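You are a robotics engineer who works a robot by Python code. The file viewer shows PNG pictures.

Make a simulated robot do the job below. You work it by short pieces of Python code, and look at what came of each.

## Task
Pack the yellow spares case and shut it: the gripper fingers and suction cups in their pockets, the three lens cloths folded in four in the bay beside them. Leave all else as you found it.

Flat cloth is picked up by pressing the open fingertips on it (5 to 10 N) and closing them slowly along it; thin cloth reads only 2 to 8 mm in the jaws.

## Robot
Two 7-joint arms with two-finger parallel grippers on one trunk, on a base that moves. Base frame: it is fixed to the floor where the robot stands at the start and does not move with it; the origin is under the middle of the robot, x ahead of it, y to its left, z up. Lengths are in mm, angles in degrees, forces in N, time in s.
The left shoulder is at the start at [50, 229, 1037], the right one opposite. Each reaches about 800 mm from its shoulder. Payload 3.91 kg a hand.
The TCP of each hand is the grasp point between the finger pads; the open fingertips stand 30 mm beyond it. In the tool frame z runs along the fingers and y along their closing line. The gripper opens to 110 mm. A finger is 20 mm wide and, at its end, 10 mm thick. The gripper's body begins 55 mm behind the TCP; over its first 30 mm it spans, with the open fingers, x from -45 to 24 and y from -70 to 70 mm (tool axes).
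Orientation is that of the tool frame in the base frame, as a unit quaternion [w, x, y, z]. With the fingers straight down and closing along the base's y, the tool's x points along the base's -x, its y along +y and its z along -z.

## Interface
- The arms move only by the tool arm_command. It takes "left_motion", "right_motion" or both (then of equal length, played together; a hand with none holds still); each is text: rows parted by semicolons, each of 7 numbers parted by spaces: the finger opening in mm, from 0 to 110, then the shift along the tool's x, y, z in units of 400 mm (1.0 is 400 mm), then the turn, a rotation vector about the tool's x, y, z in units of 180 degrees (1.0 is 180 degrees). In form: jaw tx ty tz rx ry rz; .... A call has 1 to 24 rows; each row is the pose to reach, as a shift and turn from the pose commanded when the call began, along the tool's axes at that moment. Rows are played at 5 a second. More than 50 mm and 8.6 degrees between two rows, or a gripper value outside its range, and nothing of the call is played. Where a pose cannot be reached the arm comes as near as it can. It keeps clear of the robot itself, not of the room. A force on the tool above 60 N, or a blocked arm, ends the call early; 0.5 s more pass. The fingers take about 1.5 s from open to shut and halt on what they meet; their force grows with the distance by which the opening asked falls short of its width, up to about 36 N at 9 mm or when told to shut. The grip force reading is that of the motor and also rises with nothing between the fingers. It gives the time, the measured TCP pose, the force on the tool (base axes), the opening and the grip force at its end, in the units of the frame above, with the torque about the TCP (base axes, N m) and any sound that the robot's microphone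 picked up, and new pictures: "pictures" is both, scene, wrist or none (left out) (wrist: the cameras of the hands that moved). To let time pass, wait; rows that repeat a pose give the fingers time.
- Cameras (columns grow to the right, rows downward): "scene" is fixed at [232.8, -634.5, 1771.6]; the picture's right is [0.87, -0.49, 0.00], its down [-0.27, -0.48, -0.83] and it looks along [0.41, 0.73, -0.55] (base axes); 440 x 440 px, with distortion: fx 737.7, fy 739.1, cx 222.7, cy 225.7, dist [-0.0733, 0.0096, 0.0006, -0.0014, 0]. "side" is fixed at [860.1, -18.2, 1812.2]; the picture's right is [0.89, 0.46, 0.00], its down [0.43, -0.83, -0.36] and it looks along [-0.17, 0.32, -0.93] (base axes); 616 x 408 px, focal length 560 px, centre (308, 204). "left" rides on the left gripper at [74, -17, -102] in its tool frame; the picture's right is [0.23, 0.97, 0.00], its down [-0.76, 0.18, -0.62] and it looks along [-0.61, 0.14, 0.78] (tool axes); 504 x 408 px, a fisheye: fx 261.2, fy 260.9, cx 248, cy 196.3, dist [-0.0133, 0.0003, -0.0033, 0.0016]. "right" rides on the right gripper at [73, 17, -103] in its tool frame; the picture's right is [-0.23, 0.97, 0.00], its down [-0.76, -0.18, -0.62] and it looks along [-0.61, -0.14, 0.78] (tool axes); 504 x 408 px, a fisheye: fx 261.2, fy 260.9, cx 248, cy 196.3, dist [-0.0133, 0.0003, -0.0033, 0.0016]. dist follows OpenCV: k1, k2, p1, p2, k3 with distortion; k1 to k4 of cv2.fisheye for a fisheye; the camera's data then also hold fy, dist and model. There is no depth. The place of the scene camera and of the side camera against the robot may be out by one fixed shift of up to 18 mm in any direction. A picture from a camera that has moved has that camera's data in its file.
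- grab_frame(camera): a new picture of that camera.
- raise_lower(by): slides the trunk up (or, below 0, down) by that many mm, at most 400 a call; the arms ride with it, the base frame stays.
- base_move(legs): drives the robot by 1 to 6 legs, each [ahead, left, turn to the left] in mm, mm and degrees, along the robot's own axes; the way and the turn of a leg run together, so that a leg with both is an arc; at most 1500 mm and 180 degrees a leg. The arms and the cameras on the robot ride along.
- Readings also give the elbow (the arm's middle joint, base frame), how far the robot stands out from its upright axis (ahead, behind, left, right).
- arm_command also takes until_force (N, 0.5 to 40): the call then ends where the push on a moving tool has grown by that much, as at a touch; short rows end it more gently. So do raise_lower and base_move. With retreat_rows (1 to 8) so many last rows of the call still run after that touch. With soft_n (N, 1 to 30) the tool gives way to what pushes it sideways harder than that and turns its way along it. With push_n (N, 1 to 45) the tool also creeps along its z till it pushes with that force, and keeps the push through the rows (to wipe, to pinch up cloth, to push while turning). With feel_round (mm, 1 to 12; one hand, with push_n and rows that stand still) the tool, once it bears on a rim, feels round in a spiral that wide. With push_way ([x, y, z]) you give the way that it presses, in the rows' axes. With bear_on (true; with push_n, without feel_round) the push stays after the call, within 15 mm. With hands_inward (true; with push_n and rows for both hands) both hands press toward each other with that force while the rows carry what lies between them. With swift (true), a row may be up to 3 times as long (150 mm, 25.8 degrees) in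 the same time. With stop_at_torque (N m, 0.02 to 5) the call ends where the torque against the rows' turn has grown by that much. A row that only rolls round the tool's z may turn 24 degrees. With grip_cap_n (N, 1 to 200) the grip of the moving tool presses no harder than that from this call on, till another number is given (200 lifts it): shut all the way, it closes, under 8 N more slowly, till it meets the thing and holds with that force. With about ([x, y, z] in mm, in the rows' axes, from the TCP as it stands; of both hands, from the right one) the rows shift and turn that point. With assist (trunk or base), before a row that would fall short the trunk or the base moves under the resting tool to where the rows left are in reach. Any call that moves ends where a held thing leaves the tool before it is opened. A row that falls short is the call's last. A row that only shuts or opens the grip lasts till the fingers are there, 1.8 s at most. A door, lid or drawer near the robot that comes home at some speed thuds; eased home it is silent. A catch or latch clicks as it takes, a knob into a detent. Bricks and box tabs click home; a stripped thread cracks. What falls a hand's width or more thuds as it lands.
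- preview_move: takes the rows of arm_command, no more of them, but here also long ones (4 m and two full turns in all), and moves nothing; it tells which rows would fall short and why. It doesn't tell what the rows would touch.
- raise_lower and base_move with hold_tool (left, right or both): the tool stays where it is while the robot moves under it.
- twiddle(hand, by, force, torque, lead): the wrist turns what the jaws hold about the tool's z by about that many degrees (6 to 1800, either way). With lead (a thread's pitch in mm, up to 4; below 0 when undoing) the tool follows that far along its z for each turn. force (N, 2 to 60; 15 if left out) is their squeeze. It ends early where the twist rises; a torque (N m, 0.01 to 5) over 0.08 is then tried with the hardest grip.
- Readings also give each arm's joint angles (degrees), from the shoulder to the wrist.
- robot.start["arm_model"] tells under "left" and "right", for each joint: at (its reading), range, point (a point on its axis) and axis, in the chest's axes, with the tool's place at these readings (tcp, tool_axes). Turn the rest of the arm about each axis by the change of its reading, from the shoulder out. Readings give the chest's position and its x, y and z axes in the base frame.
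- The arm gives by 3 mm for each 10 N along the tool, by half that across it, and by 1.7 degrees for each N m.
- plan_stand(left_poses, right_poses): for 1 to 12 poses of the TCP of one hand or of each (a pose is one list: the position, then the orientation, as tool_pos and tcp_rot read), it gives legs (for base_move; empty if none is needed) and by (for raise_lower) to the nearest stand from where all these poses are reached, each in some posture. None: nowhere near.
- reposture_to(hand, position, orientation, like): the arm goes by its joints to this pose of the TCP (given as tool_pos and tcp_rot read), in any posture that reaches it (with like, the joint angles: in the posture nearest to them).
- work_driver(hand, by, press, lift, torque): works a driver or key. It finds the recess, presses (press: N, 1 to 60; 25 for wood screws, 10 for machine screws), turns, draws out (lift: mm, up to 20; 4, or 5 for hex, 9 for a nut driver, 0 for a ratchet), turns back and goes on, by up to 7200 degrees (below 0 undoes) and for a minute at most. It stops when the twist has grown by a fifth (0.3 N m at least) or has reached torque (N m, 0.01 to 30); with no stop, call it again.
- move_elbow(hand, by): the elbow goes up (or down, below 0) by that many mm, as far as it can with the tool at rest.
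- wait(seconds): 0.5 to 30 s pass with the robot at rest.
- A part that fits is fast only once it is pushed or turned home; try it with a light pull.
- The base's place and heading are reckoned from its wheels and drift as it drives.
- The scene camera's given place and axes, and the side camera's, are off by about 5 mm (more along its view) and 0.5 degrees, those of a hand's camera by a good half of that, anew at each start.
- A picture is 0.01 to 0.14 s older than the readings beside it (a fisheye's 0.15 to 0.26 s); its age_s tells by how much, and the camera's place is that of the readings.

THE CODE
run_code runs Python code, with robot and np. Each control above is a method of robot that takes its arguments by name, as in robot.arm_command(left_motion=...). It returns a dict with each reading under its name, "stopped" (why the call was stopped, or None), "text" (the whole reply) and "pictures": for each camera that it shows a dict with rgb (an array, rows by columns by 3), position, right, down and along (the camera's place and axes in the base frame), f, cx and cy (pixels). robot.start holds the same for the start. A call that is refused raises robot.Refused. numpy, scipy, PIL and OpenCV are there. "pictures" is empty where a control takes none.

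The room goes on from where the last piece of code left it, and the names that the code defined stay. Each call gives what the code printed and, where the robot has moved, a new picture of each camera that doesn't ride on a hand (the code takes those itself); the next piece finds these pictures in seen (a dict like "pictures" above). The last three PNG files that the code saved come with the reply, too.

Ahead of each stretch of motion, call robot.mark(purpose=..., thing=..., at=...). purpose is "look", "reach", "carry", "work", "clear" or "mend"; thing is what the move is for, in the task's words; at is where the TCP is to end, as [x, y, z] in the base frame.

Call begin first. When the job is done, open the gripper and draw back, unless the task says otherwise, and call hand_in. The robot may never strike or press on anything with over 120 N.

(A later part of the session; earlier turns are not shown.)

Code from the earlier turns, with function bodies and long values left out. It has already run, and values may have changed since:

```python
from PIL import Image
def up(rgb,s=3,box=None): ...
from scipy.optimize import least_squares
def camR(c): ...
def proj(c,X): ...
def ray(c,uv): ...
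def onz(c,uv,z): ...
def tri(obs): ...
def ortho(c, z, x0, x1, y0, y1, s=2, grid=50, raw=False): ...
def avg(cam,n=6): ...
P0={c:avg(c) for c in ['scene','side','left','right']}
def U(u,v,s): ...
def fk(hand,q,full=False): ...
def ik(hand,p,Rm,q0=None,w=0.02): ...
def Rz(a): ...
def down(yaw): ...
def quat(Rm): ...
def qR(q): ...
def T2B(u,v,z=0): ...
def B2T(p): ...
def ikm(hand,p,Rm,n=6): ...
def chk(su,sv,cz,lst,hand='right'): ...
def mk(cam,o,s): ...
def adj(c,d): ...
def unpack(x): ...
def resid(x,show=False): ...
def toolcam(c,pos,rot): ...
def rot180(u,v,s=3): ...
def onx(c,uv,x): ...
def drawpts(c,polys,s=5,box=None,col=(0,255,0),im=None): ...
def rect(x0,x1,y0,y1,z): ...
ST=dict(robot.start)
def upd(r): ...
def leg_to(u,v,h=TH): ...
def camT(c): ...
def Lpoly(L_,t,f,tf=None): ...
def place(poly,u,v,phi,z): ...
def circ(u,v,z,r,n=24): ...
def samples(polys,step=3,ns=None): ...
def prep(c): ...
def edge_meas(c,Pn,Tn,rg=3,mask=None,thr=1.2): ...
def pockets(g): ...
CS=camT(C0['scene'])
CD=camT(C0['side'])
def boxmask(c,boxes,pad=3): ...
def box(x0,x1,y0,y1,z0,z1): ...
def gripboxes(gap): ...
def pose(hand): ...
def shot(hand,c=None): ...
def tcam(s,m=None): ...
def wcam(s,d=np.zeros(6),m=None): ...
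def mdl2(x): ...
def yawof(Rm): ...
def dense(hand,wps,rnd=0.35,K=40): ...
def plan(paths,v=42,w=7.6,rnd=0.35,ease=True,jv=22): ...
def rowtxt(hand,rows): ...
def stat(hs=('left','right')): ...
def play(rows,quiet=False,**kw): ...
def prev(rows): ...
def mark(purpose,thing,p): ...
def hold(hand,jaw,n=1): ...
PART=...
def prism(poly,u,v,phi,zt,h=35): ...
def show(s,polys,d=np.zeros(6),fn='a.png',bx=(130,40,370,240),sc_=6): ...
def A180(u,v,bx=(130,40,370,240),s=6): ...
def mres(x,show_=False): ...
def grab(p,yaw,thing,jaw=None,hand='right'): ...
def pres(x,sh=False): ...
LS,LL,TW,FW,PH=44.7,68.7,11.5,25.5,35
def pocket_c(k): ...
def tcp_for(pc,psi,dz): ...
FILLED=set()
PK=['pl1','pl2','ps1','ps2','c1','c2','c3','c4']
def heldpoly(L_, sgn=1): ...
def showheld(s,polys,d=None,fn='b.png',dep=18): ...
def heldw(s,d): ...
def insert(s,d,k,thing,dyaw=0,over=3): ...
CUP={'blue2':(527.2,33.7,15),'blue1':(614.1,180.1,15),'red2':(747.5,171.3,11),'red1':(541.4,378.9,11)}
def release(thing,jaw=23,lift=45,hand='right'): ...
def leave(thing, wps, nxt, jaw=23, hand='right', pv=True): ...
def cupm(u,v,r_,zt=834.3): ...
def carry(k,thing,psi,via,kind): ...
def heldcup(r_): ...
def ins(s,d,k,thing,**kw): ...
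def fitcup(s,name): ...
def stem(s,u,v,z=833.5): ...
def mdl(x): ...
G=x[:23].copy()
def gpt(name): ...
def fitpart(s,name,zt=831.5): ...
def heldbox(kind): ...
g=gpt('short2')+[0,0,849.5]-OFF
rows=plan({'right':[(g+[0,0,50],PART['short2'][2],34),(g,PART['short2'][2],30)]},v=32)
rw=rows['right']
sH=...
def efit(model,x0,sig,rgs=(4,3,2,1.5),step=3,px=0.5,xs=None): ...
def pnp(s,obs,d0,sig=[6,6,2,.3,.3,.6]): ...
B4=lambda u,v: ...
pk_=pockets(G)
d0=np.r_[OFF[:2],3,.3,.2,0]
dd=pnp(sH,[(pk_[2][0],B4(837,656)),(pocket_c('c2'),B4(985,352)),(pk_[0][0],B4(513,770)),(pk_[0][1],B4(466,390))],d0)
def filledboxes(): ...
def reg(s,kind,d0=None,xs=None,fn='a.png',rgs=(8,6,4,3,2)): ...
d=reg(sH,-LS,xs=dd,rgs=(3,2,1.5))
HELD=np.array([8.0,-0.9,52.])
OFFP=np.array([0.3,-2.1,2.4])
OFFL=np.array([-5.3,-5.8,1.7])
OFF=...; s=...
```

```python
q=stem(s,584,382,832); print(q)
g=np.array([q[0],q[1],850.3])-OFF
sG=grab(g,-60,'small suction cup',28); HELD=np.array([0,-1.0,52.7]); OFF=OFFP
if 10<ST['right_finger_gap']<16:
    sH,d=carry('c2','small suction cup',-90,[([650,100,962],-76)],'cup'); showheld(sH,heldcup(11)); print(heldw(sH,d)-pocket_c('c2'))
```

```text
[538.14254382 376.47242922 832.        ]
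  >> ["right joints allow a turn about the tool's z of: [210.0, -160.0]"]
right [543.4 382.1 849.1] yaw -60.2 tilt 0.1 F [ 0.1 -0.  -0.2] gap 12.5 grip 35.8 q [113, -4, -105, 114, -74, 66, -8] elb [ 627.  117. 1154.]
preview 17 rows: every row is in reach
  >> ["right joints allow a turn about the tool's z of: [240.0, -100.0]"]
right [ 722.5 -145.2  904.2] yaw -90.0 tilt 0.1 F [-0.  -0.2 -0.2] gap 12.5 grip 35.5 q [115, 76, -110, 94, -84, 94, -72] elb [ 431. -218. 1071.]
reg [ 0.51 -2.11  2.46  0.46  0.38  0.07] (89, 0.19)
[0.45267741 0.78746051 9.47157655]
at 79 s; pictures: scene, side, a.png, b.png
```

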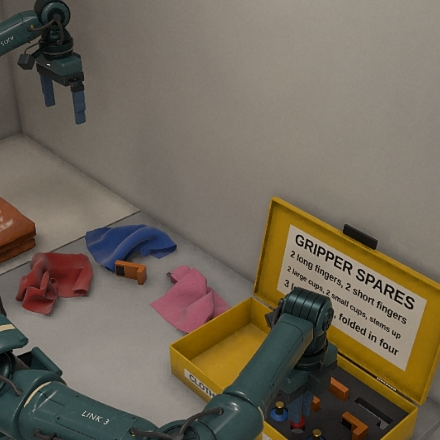

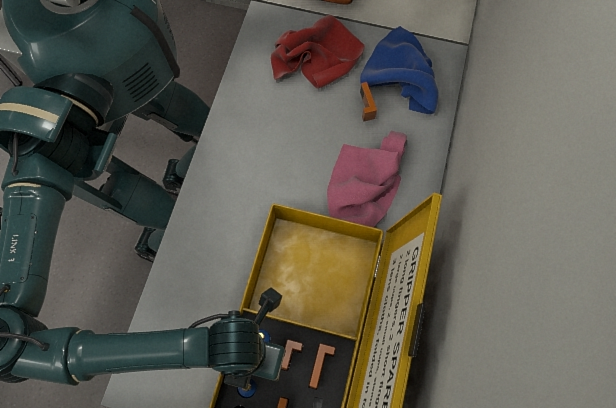

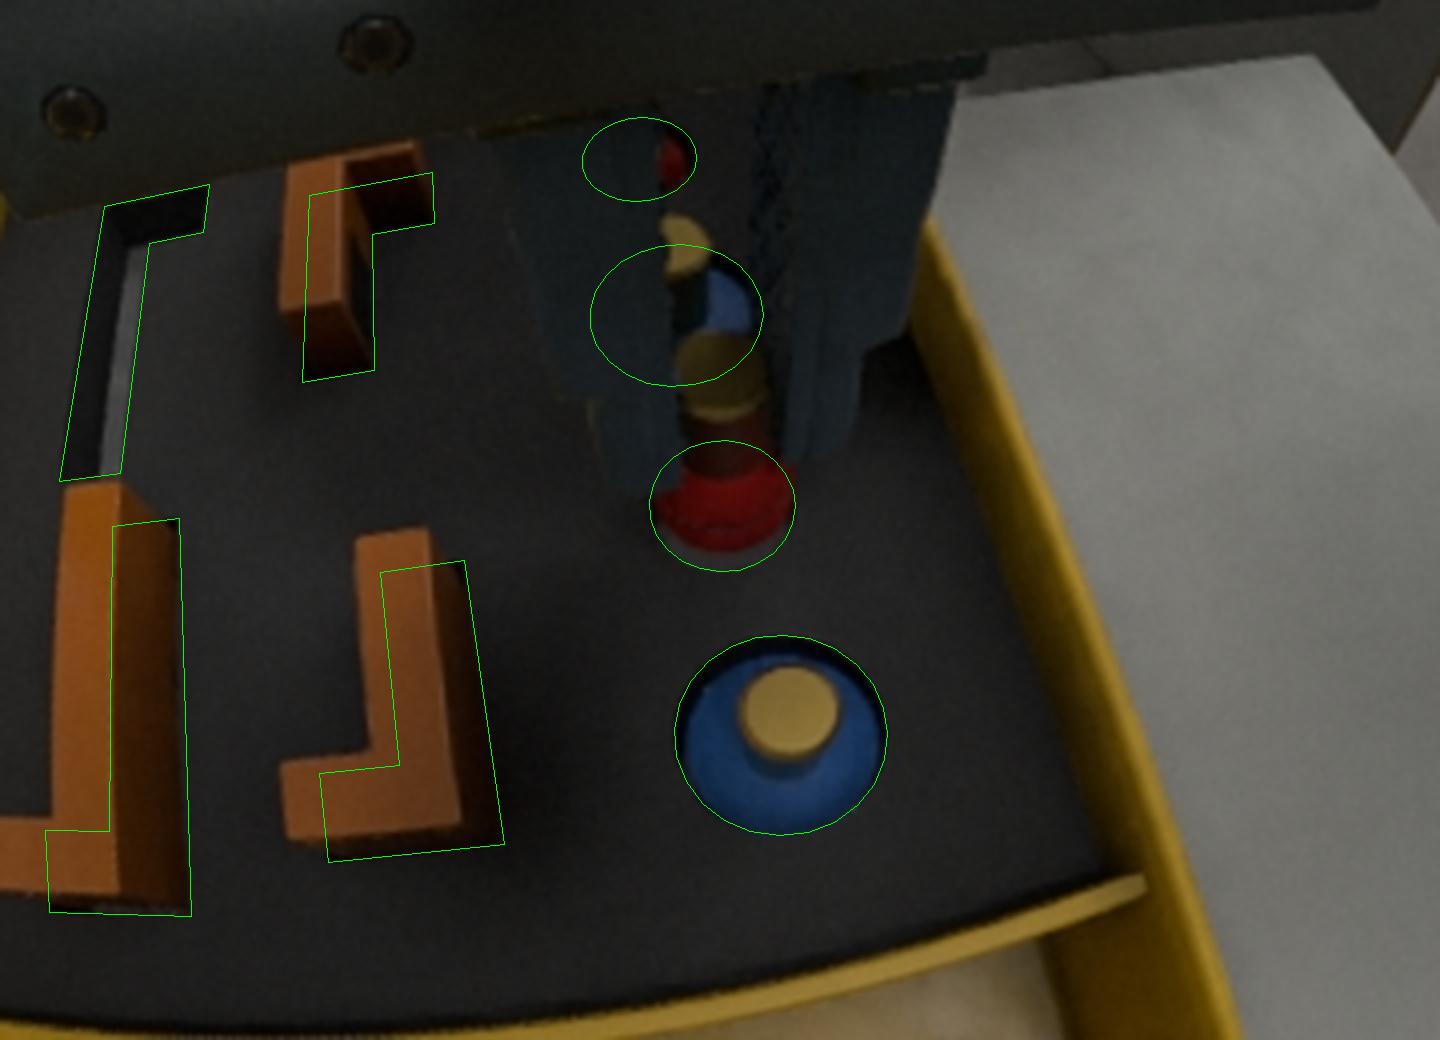

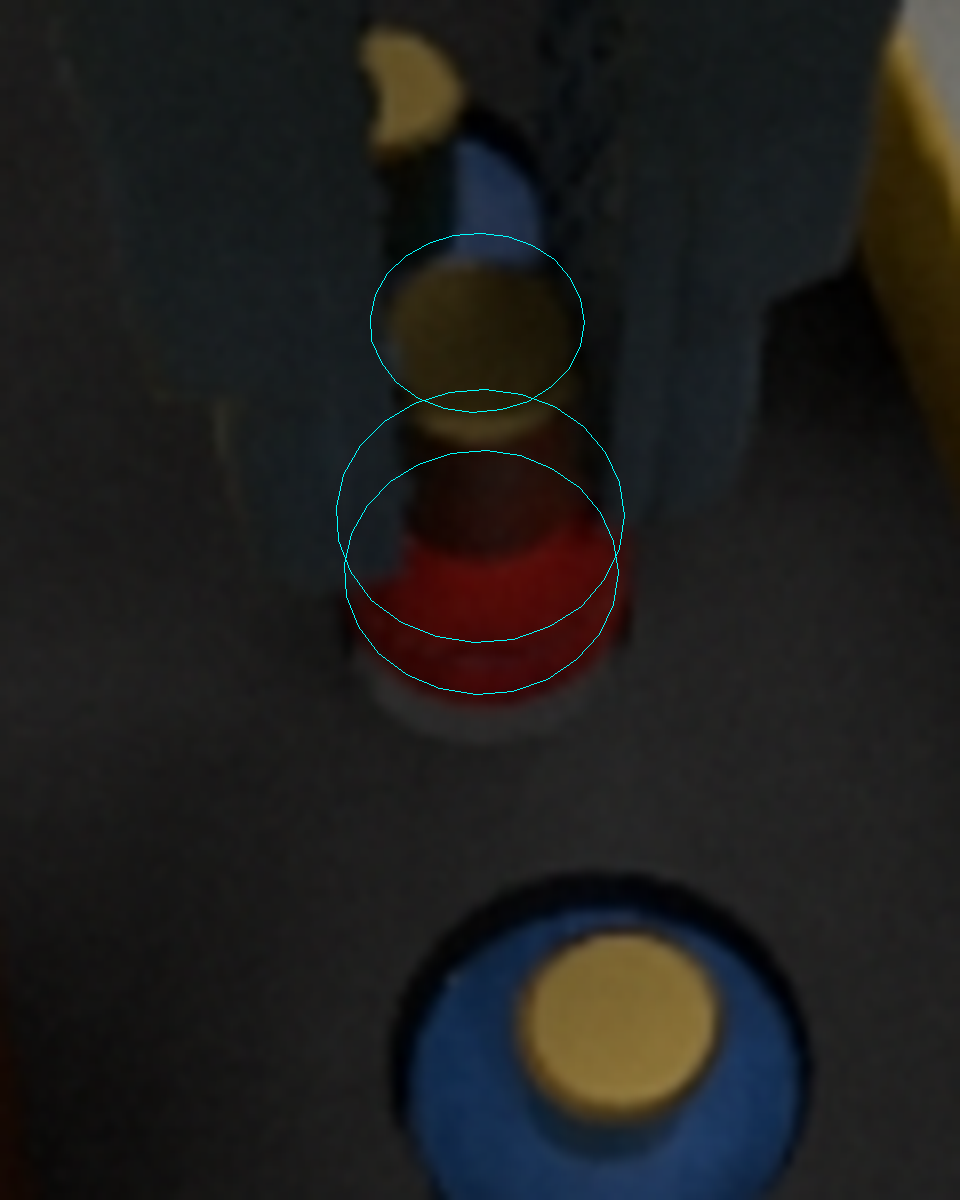

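```python
HELD=np.array([1.2,-1.3,53.])
if ins(sH,d,'c2','small suction cup'):
    OFF=np.array([-5.5,-5,1.7])
    h=gpt('long2')+[0,0,895]-OFF
    s=leave('small suction cup',[([760,130,960],-76,30),(h+[-3,-22,40],-62,36),(h,-60,36)],'long gripper finger',jaw=21)
    if s: fitpart(s,'long2')
```

```text
err [0.1 2.  9.2]
  >> ["right joints allow a turn about the tool's z of: [240.0, -100.0]"]
right [ 723.1 -147.1  879.7] yaw -90.0 tilt 0.2 F [-0.6 -0.3  4.2] gap 12.5 grip 36.0 q [112, 76, -111, 94, -85, 90, -73] elb [ 430. -219. 1066.]
depth 15.3
  >> ["right joints allow a turn about the tool's z of: [240.0, -100.0]"]
preview 17 rows: every row is in reach
  >> ["right joints allow a turn about the tool's z of: [240.0, -110.0]"]
right [802.9 418.3 889.2] yaw -60.1 tilt 0.1 F [0.1 0.2 0. ] gap 36.5 grip 0.0 q [100, -14, -101, 47, -74, 88, -61] elb [ 634.  170. 1087.]
long2 [816.8 389.3 120.2] (85, 0.25)
at 86 s; pictures: scene, side, a.png
```

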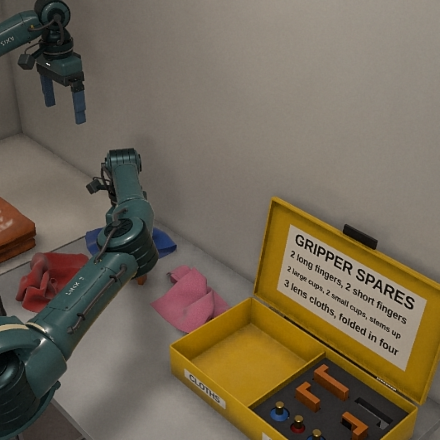

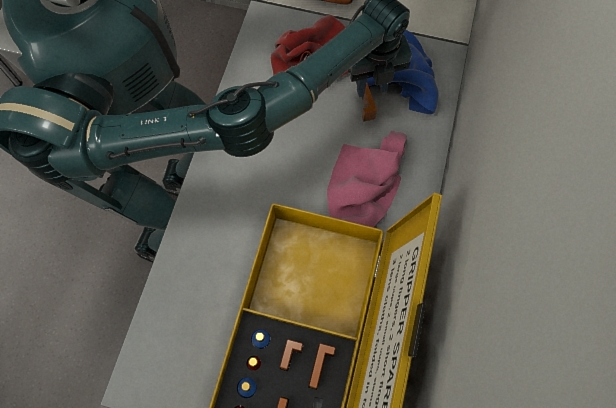

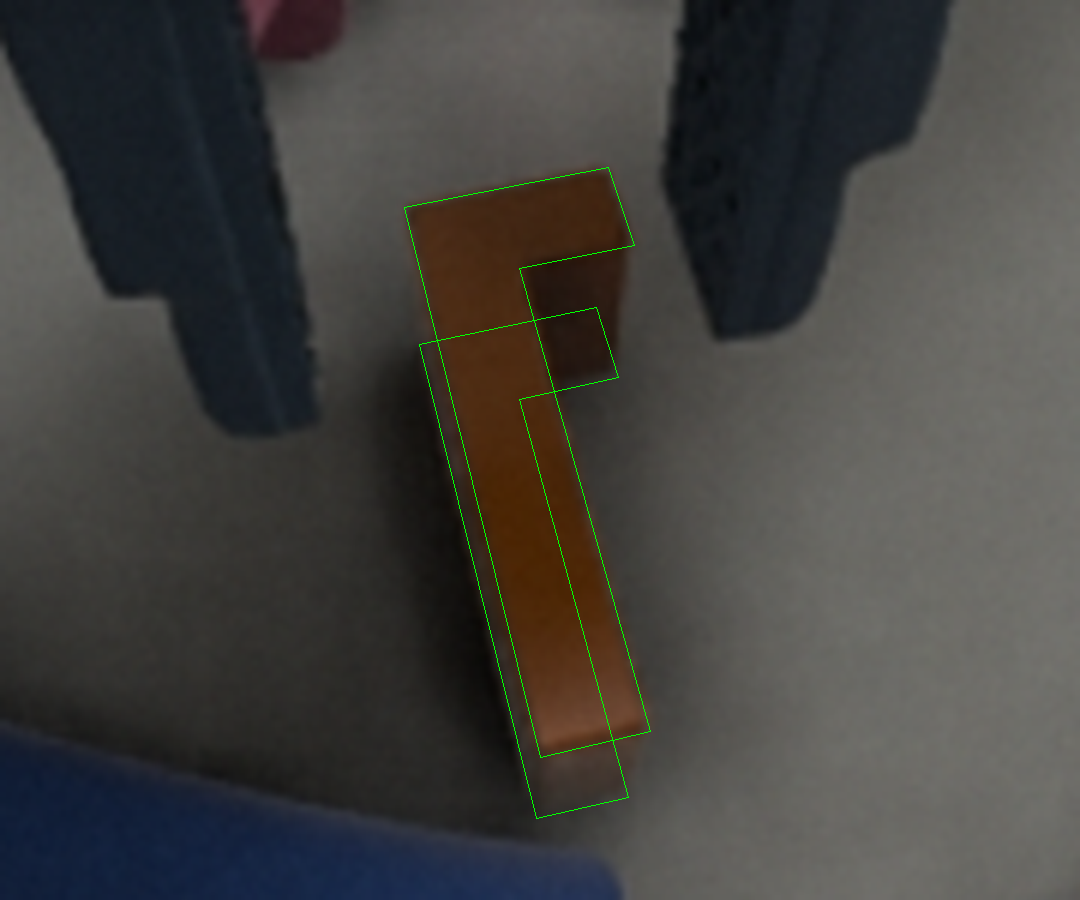

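```python
g=gpt('long2')+[0,0,849.5]-OFF
sG=grab(g,PART['long2'][2]-180,'long gripper finger',28)
HELD=np.array([LL/2-33,-0.9,52.]); OFF=OFFP+[1,0,0]
if 9<ST['right_finger_gap']<15:
    sH,d=carry('pl2','long gripper finger',-90.4,[([790,150,960],-75),([815,-110,960],-87)],LL)
    if sH:
        print(heldw(sH,d)-pocket_c('pl2'))
        drawpts(tcam(sH),heldpoly(LL,1),7,(180,30,320,220),(0,255,255)).rotate(180).save('b.png')
```

```text
>> ["right joints allow a turn about the tool's z of: [240.0, -110.0]"]
right [801.2 419.7 848. ] yaw -59.6 tilt 0.3 F [ 0.2 -0.4  0. ] gap 10.8 grip 35.7 q [96, -14, -103, 48, -76, 84, -60] elb [ 637.  170. 1066.]
preview 19 rows: every row is in reach
  >> ["right joints allow a turn about the tool's z of: [270.0, -70.0]"]
right [ 839.7 -208.7  903.6] yaw -90.4 tilt 0.1 F [ 0.1  0.3 -0.6] gap 10.8 grip 36.0 q [104, 52, -108, 46, -79, 91, -96] elb [ 545. -153. 1083.]
reg [-0.32 -2.7   1.85  0.43  0.11  0.03] (77, 0.21)
[-2.05044404 -0.02611615  8.95926088]
at 91 s; pictures: scene, side, a.png, b.png
```

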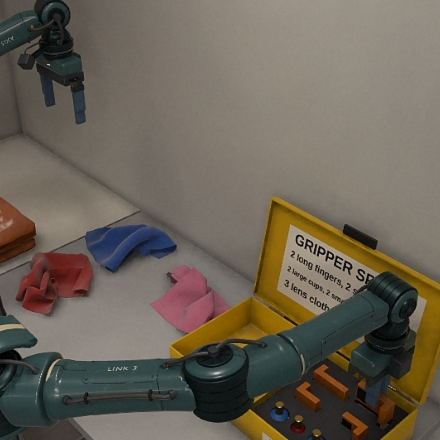

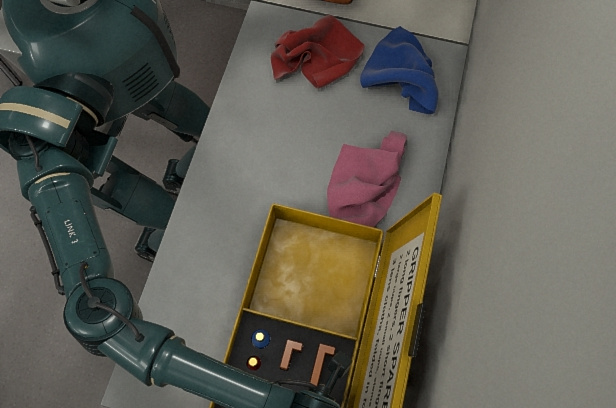

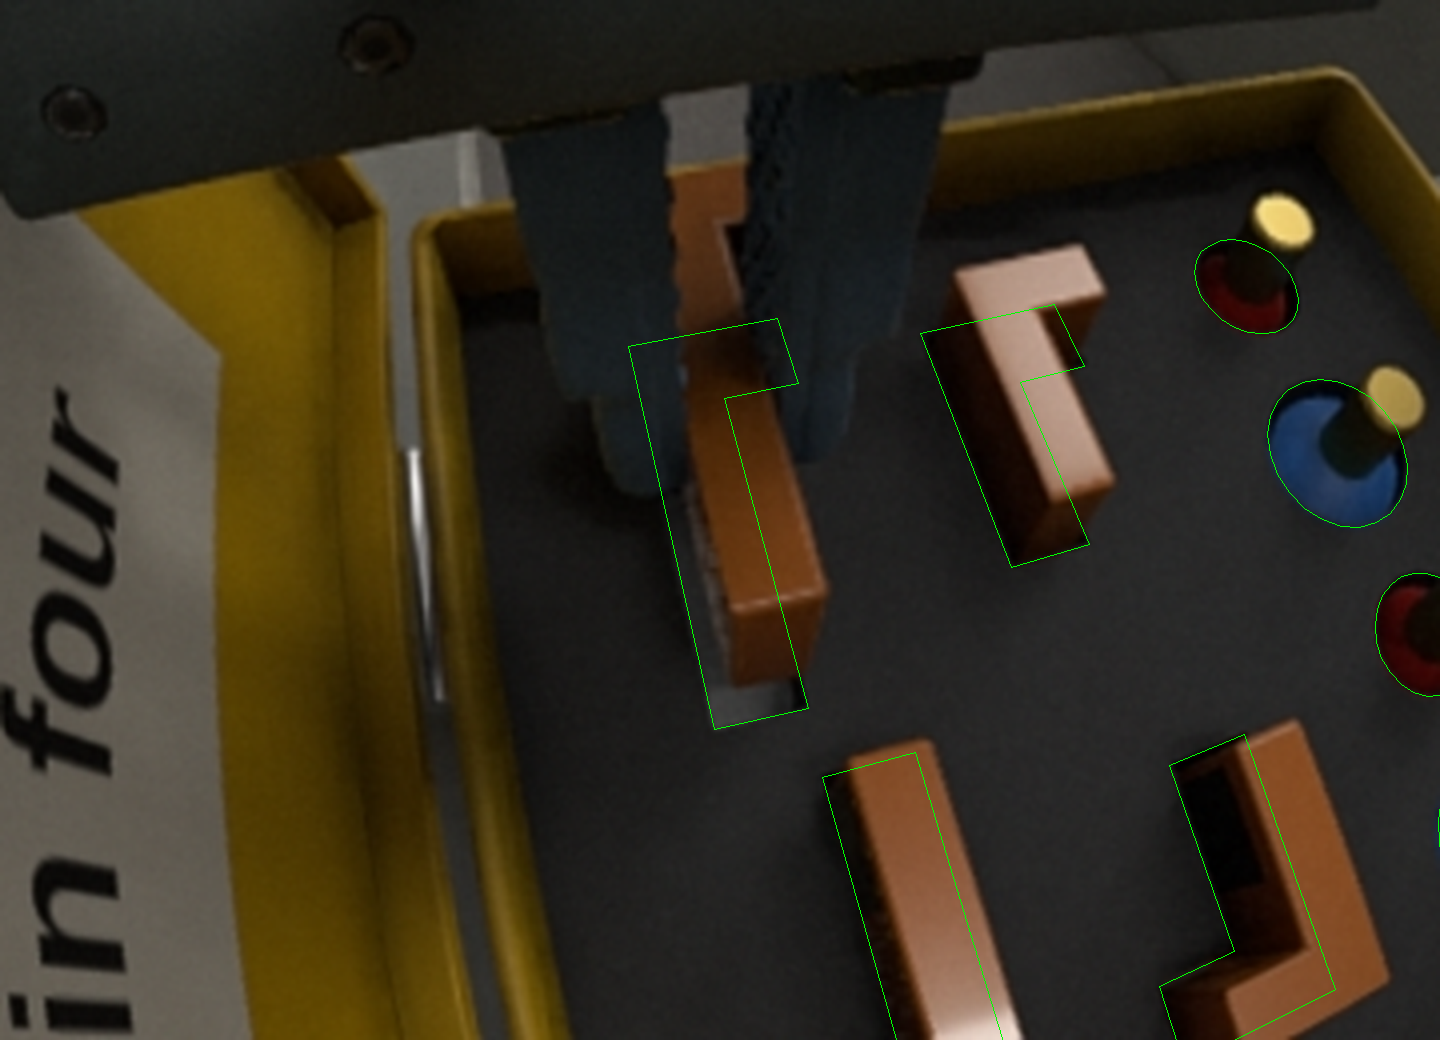

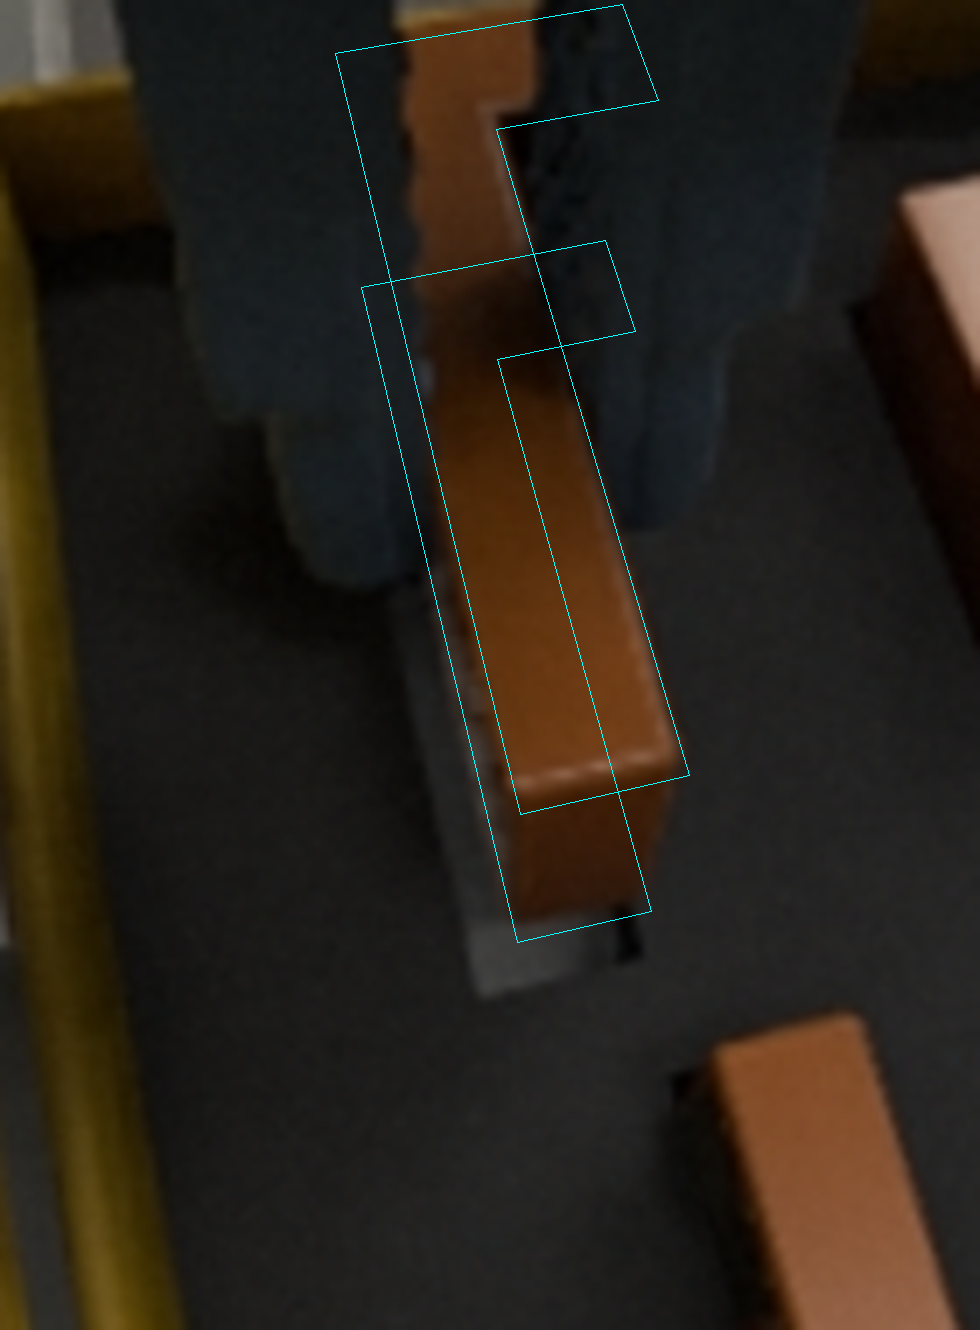

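```python
HELD=np.array([-0.4,-0.8,52.])
ok=ins(sH,d,'pl2','long gripper finger',dyaw=0.0); print(ok)
def fix(cam,n=6):
    c=avg(cam,n); o=dict(CS if cam=='scene' else CD); o.pop('_g',None); o['rgb']=c['rgb']; return o
D1=fix('side',10); S1=fix('scene',10); sL=shot('left')
def enh(im,g=0.7):
    a=np.array(im).astype(float)/255; return Image.fromarray((np.clip(a**g*1.15,0,1)*255).astype(np.uint8))
enh(ortho(D1,800,480,1000,100,700,2.4)).save('a.png')
enh(up(S1['rgb'],6.5,(0,205,240,345))).save('b.png')
enh(up(sL['tc']['rgb'],4,(0,0,400,260)).rotate(180)).save('c.png')
```

```text
err [-2.  -1.8  8.9]
  >> ["right joints allow a turn about the tool's z of: [270.0, -70.0]", "stopped in row 7 (right hand): the force on the tool changed by as much as was asked; the commanded pose now lies on the row's line, as far along as the tool got"]
STOPPED stopped in row 7 (right hand): the force on the tool changed by as much as was asked; the commanded pose now lies on the row's line, as far along as the tool got
right [ 841.1 -207.1  879.5] yaw -90.4 tilt 0.1 F [0.1 0.2 0.5] gap 10.8 grip 35.8 q [102, 52, -108, 47, -79, 88, -96] elb [ 545. -154. 1073.]
depth 15.2
True
at 94 s; pictures: scene, side, a.png, b.png, c.png
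```

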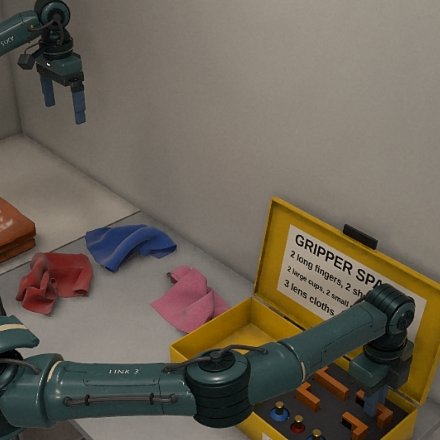

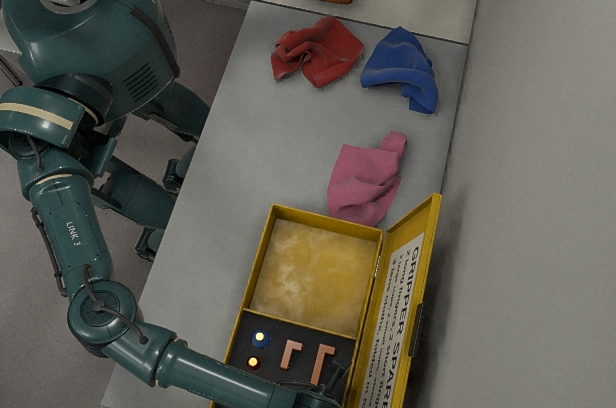

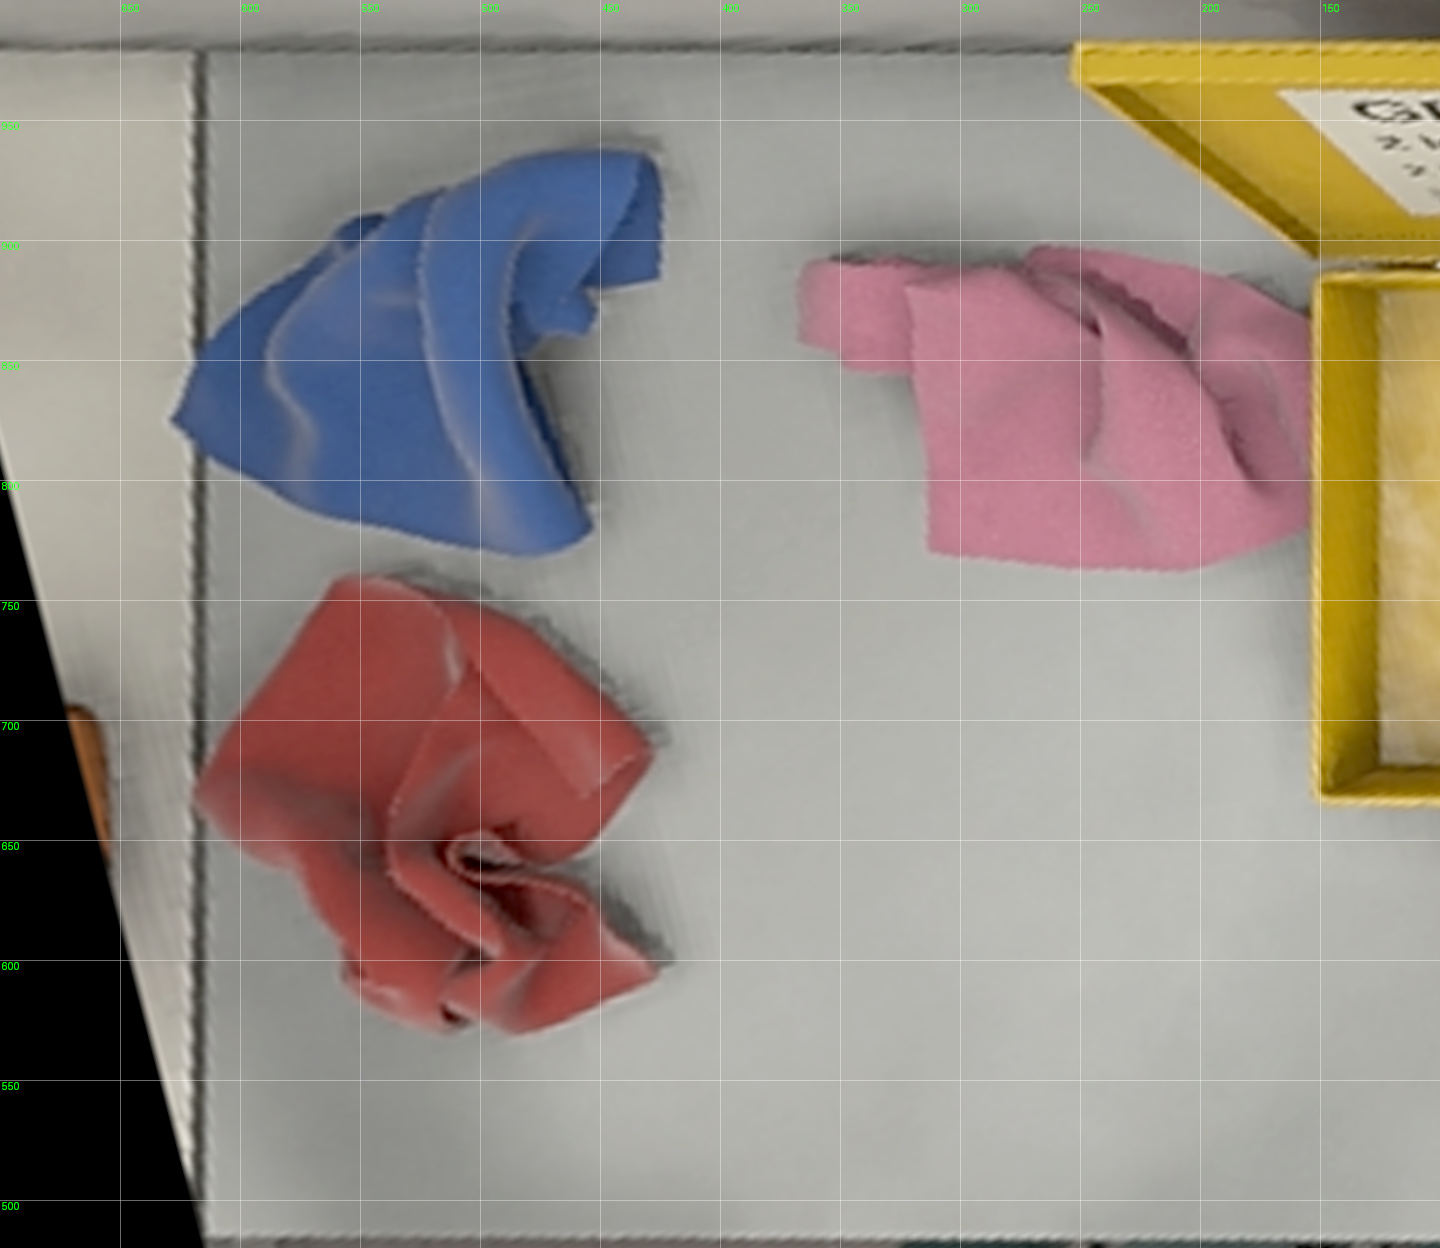

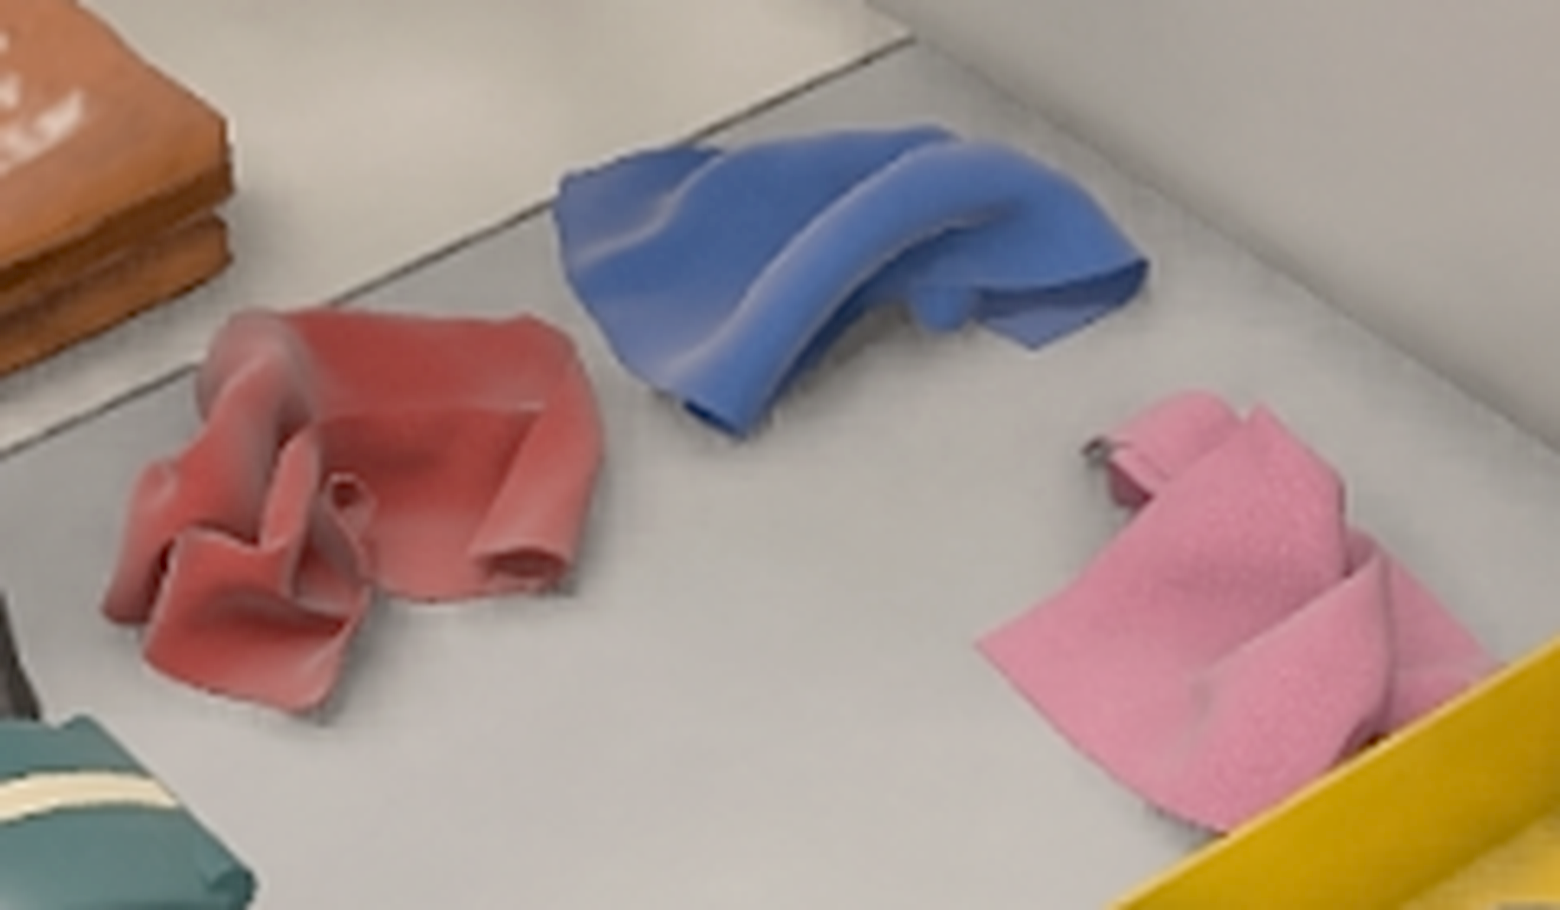

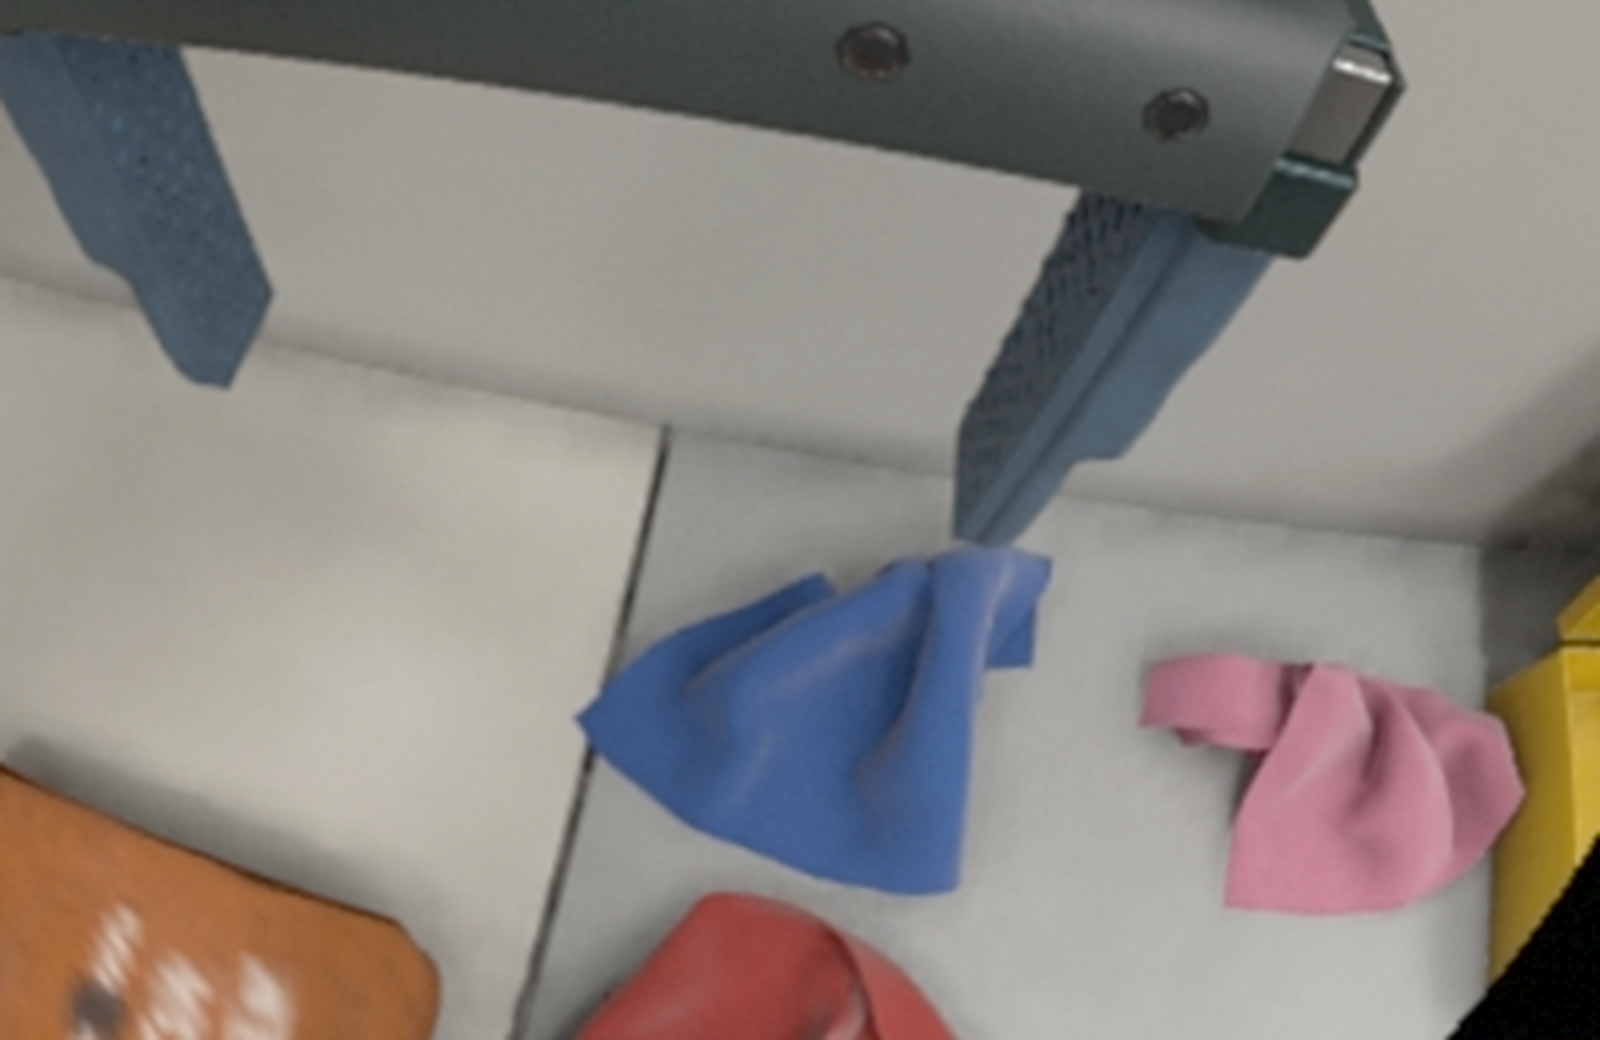

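```python
def O(px,py,c,z=800,x1=1000,y1=700,s=2.4): return proj(c,np.array([x1-(py+.5)/s,y1-(px+.5)/s,z]))
Sb=lambda u,v:U(u,v,6.5)+[0,205]
for n,a,b in [('R2',(658,972),(322,707)),('R1',(587,797),(470,550)),('R wall',(585,897),(366,602)),('Rloop',(478,852),(345,492)),('R3?',(497,952),(290,595)),('Rfront',(517,1035),(143,655)),
              ('A',(929,550),(976,644)),('B1',(171,420),(553,205)),('B2',(660,278),(1036,350))]:
    X,e=tri([(D1,O(*a,D1)),(S1,Sb(*b))]); print(n,X.round(1),e)
enh(up(D1['rgb'],12,(262,5,372,95))).save('a.png'); enh(up(S1['rgb'],13,(5,240,105,325))).save('b.png')
enh(up(P0['left']['rgb'],11,(355,65,455,180)).rotate(180)).save('c.png')
```

```text
R2 [596.2 422.  805.1] [[0.0, 0.2], [-0.1, -0.1]]
R1 [669.5 447.3 813. ] [[-0.1, -0.3], [0.2, 0.2]]
R wall [629.1 446.3 814.7] [[0.0, 0.0], [-0.0, -0.0]]
Rloop [648.5 484.6 825.7] [[-0.2, -0.9], [0.7, 0.5]]
R3? [611.  473.3 816.8] [[0.9, 3.4], [-2.8, -2.0]]
Rfront [568.6 483.5 803.1] [[-0.2, -0.5], [0.5, 0.3]]
A [770.7 312.9 799.1] [[0.0, 0.1], [-0.1, -0.1]]
B1 [825.3 643.5 779.7] [[0.2, 0.7], [-0.5, -0.4]]
B2 [884.1 425.  799.4] [[0.0, 0.1], [-0.1, -0.0]]
at 94 s; pictures: a.png, b.png, c.png
```

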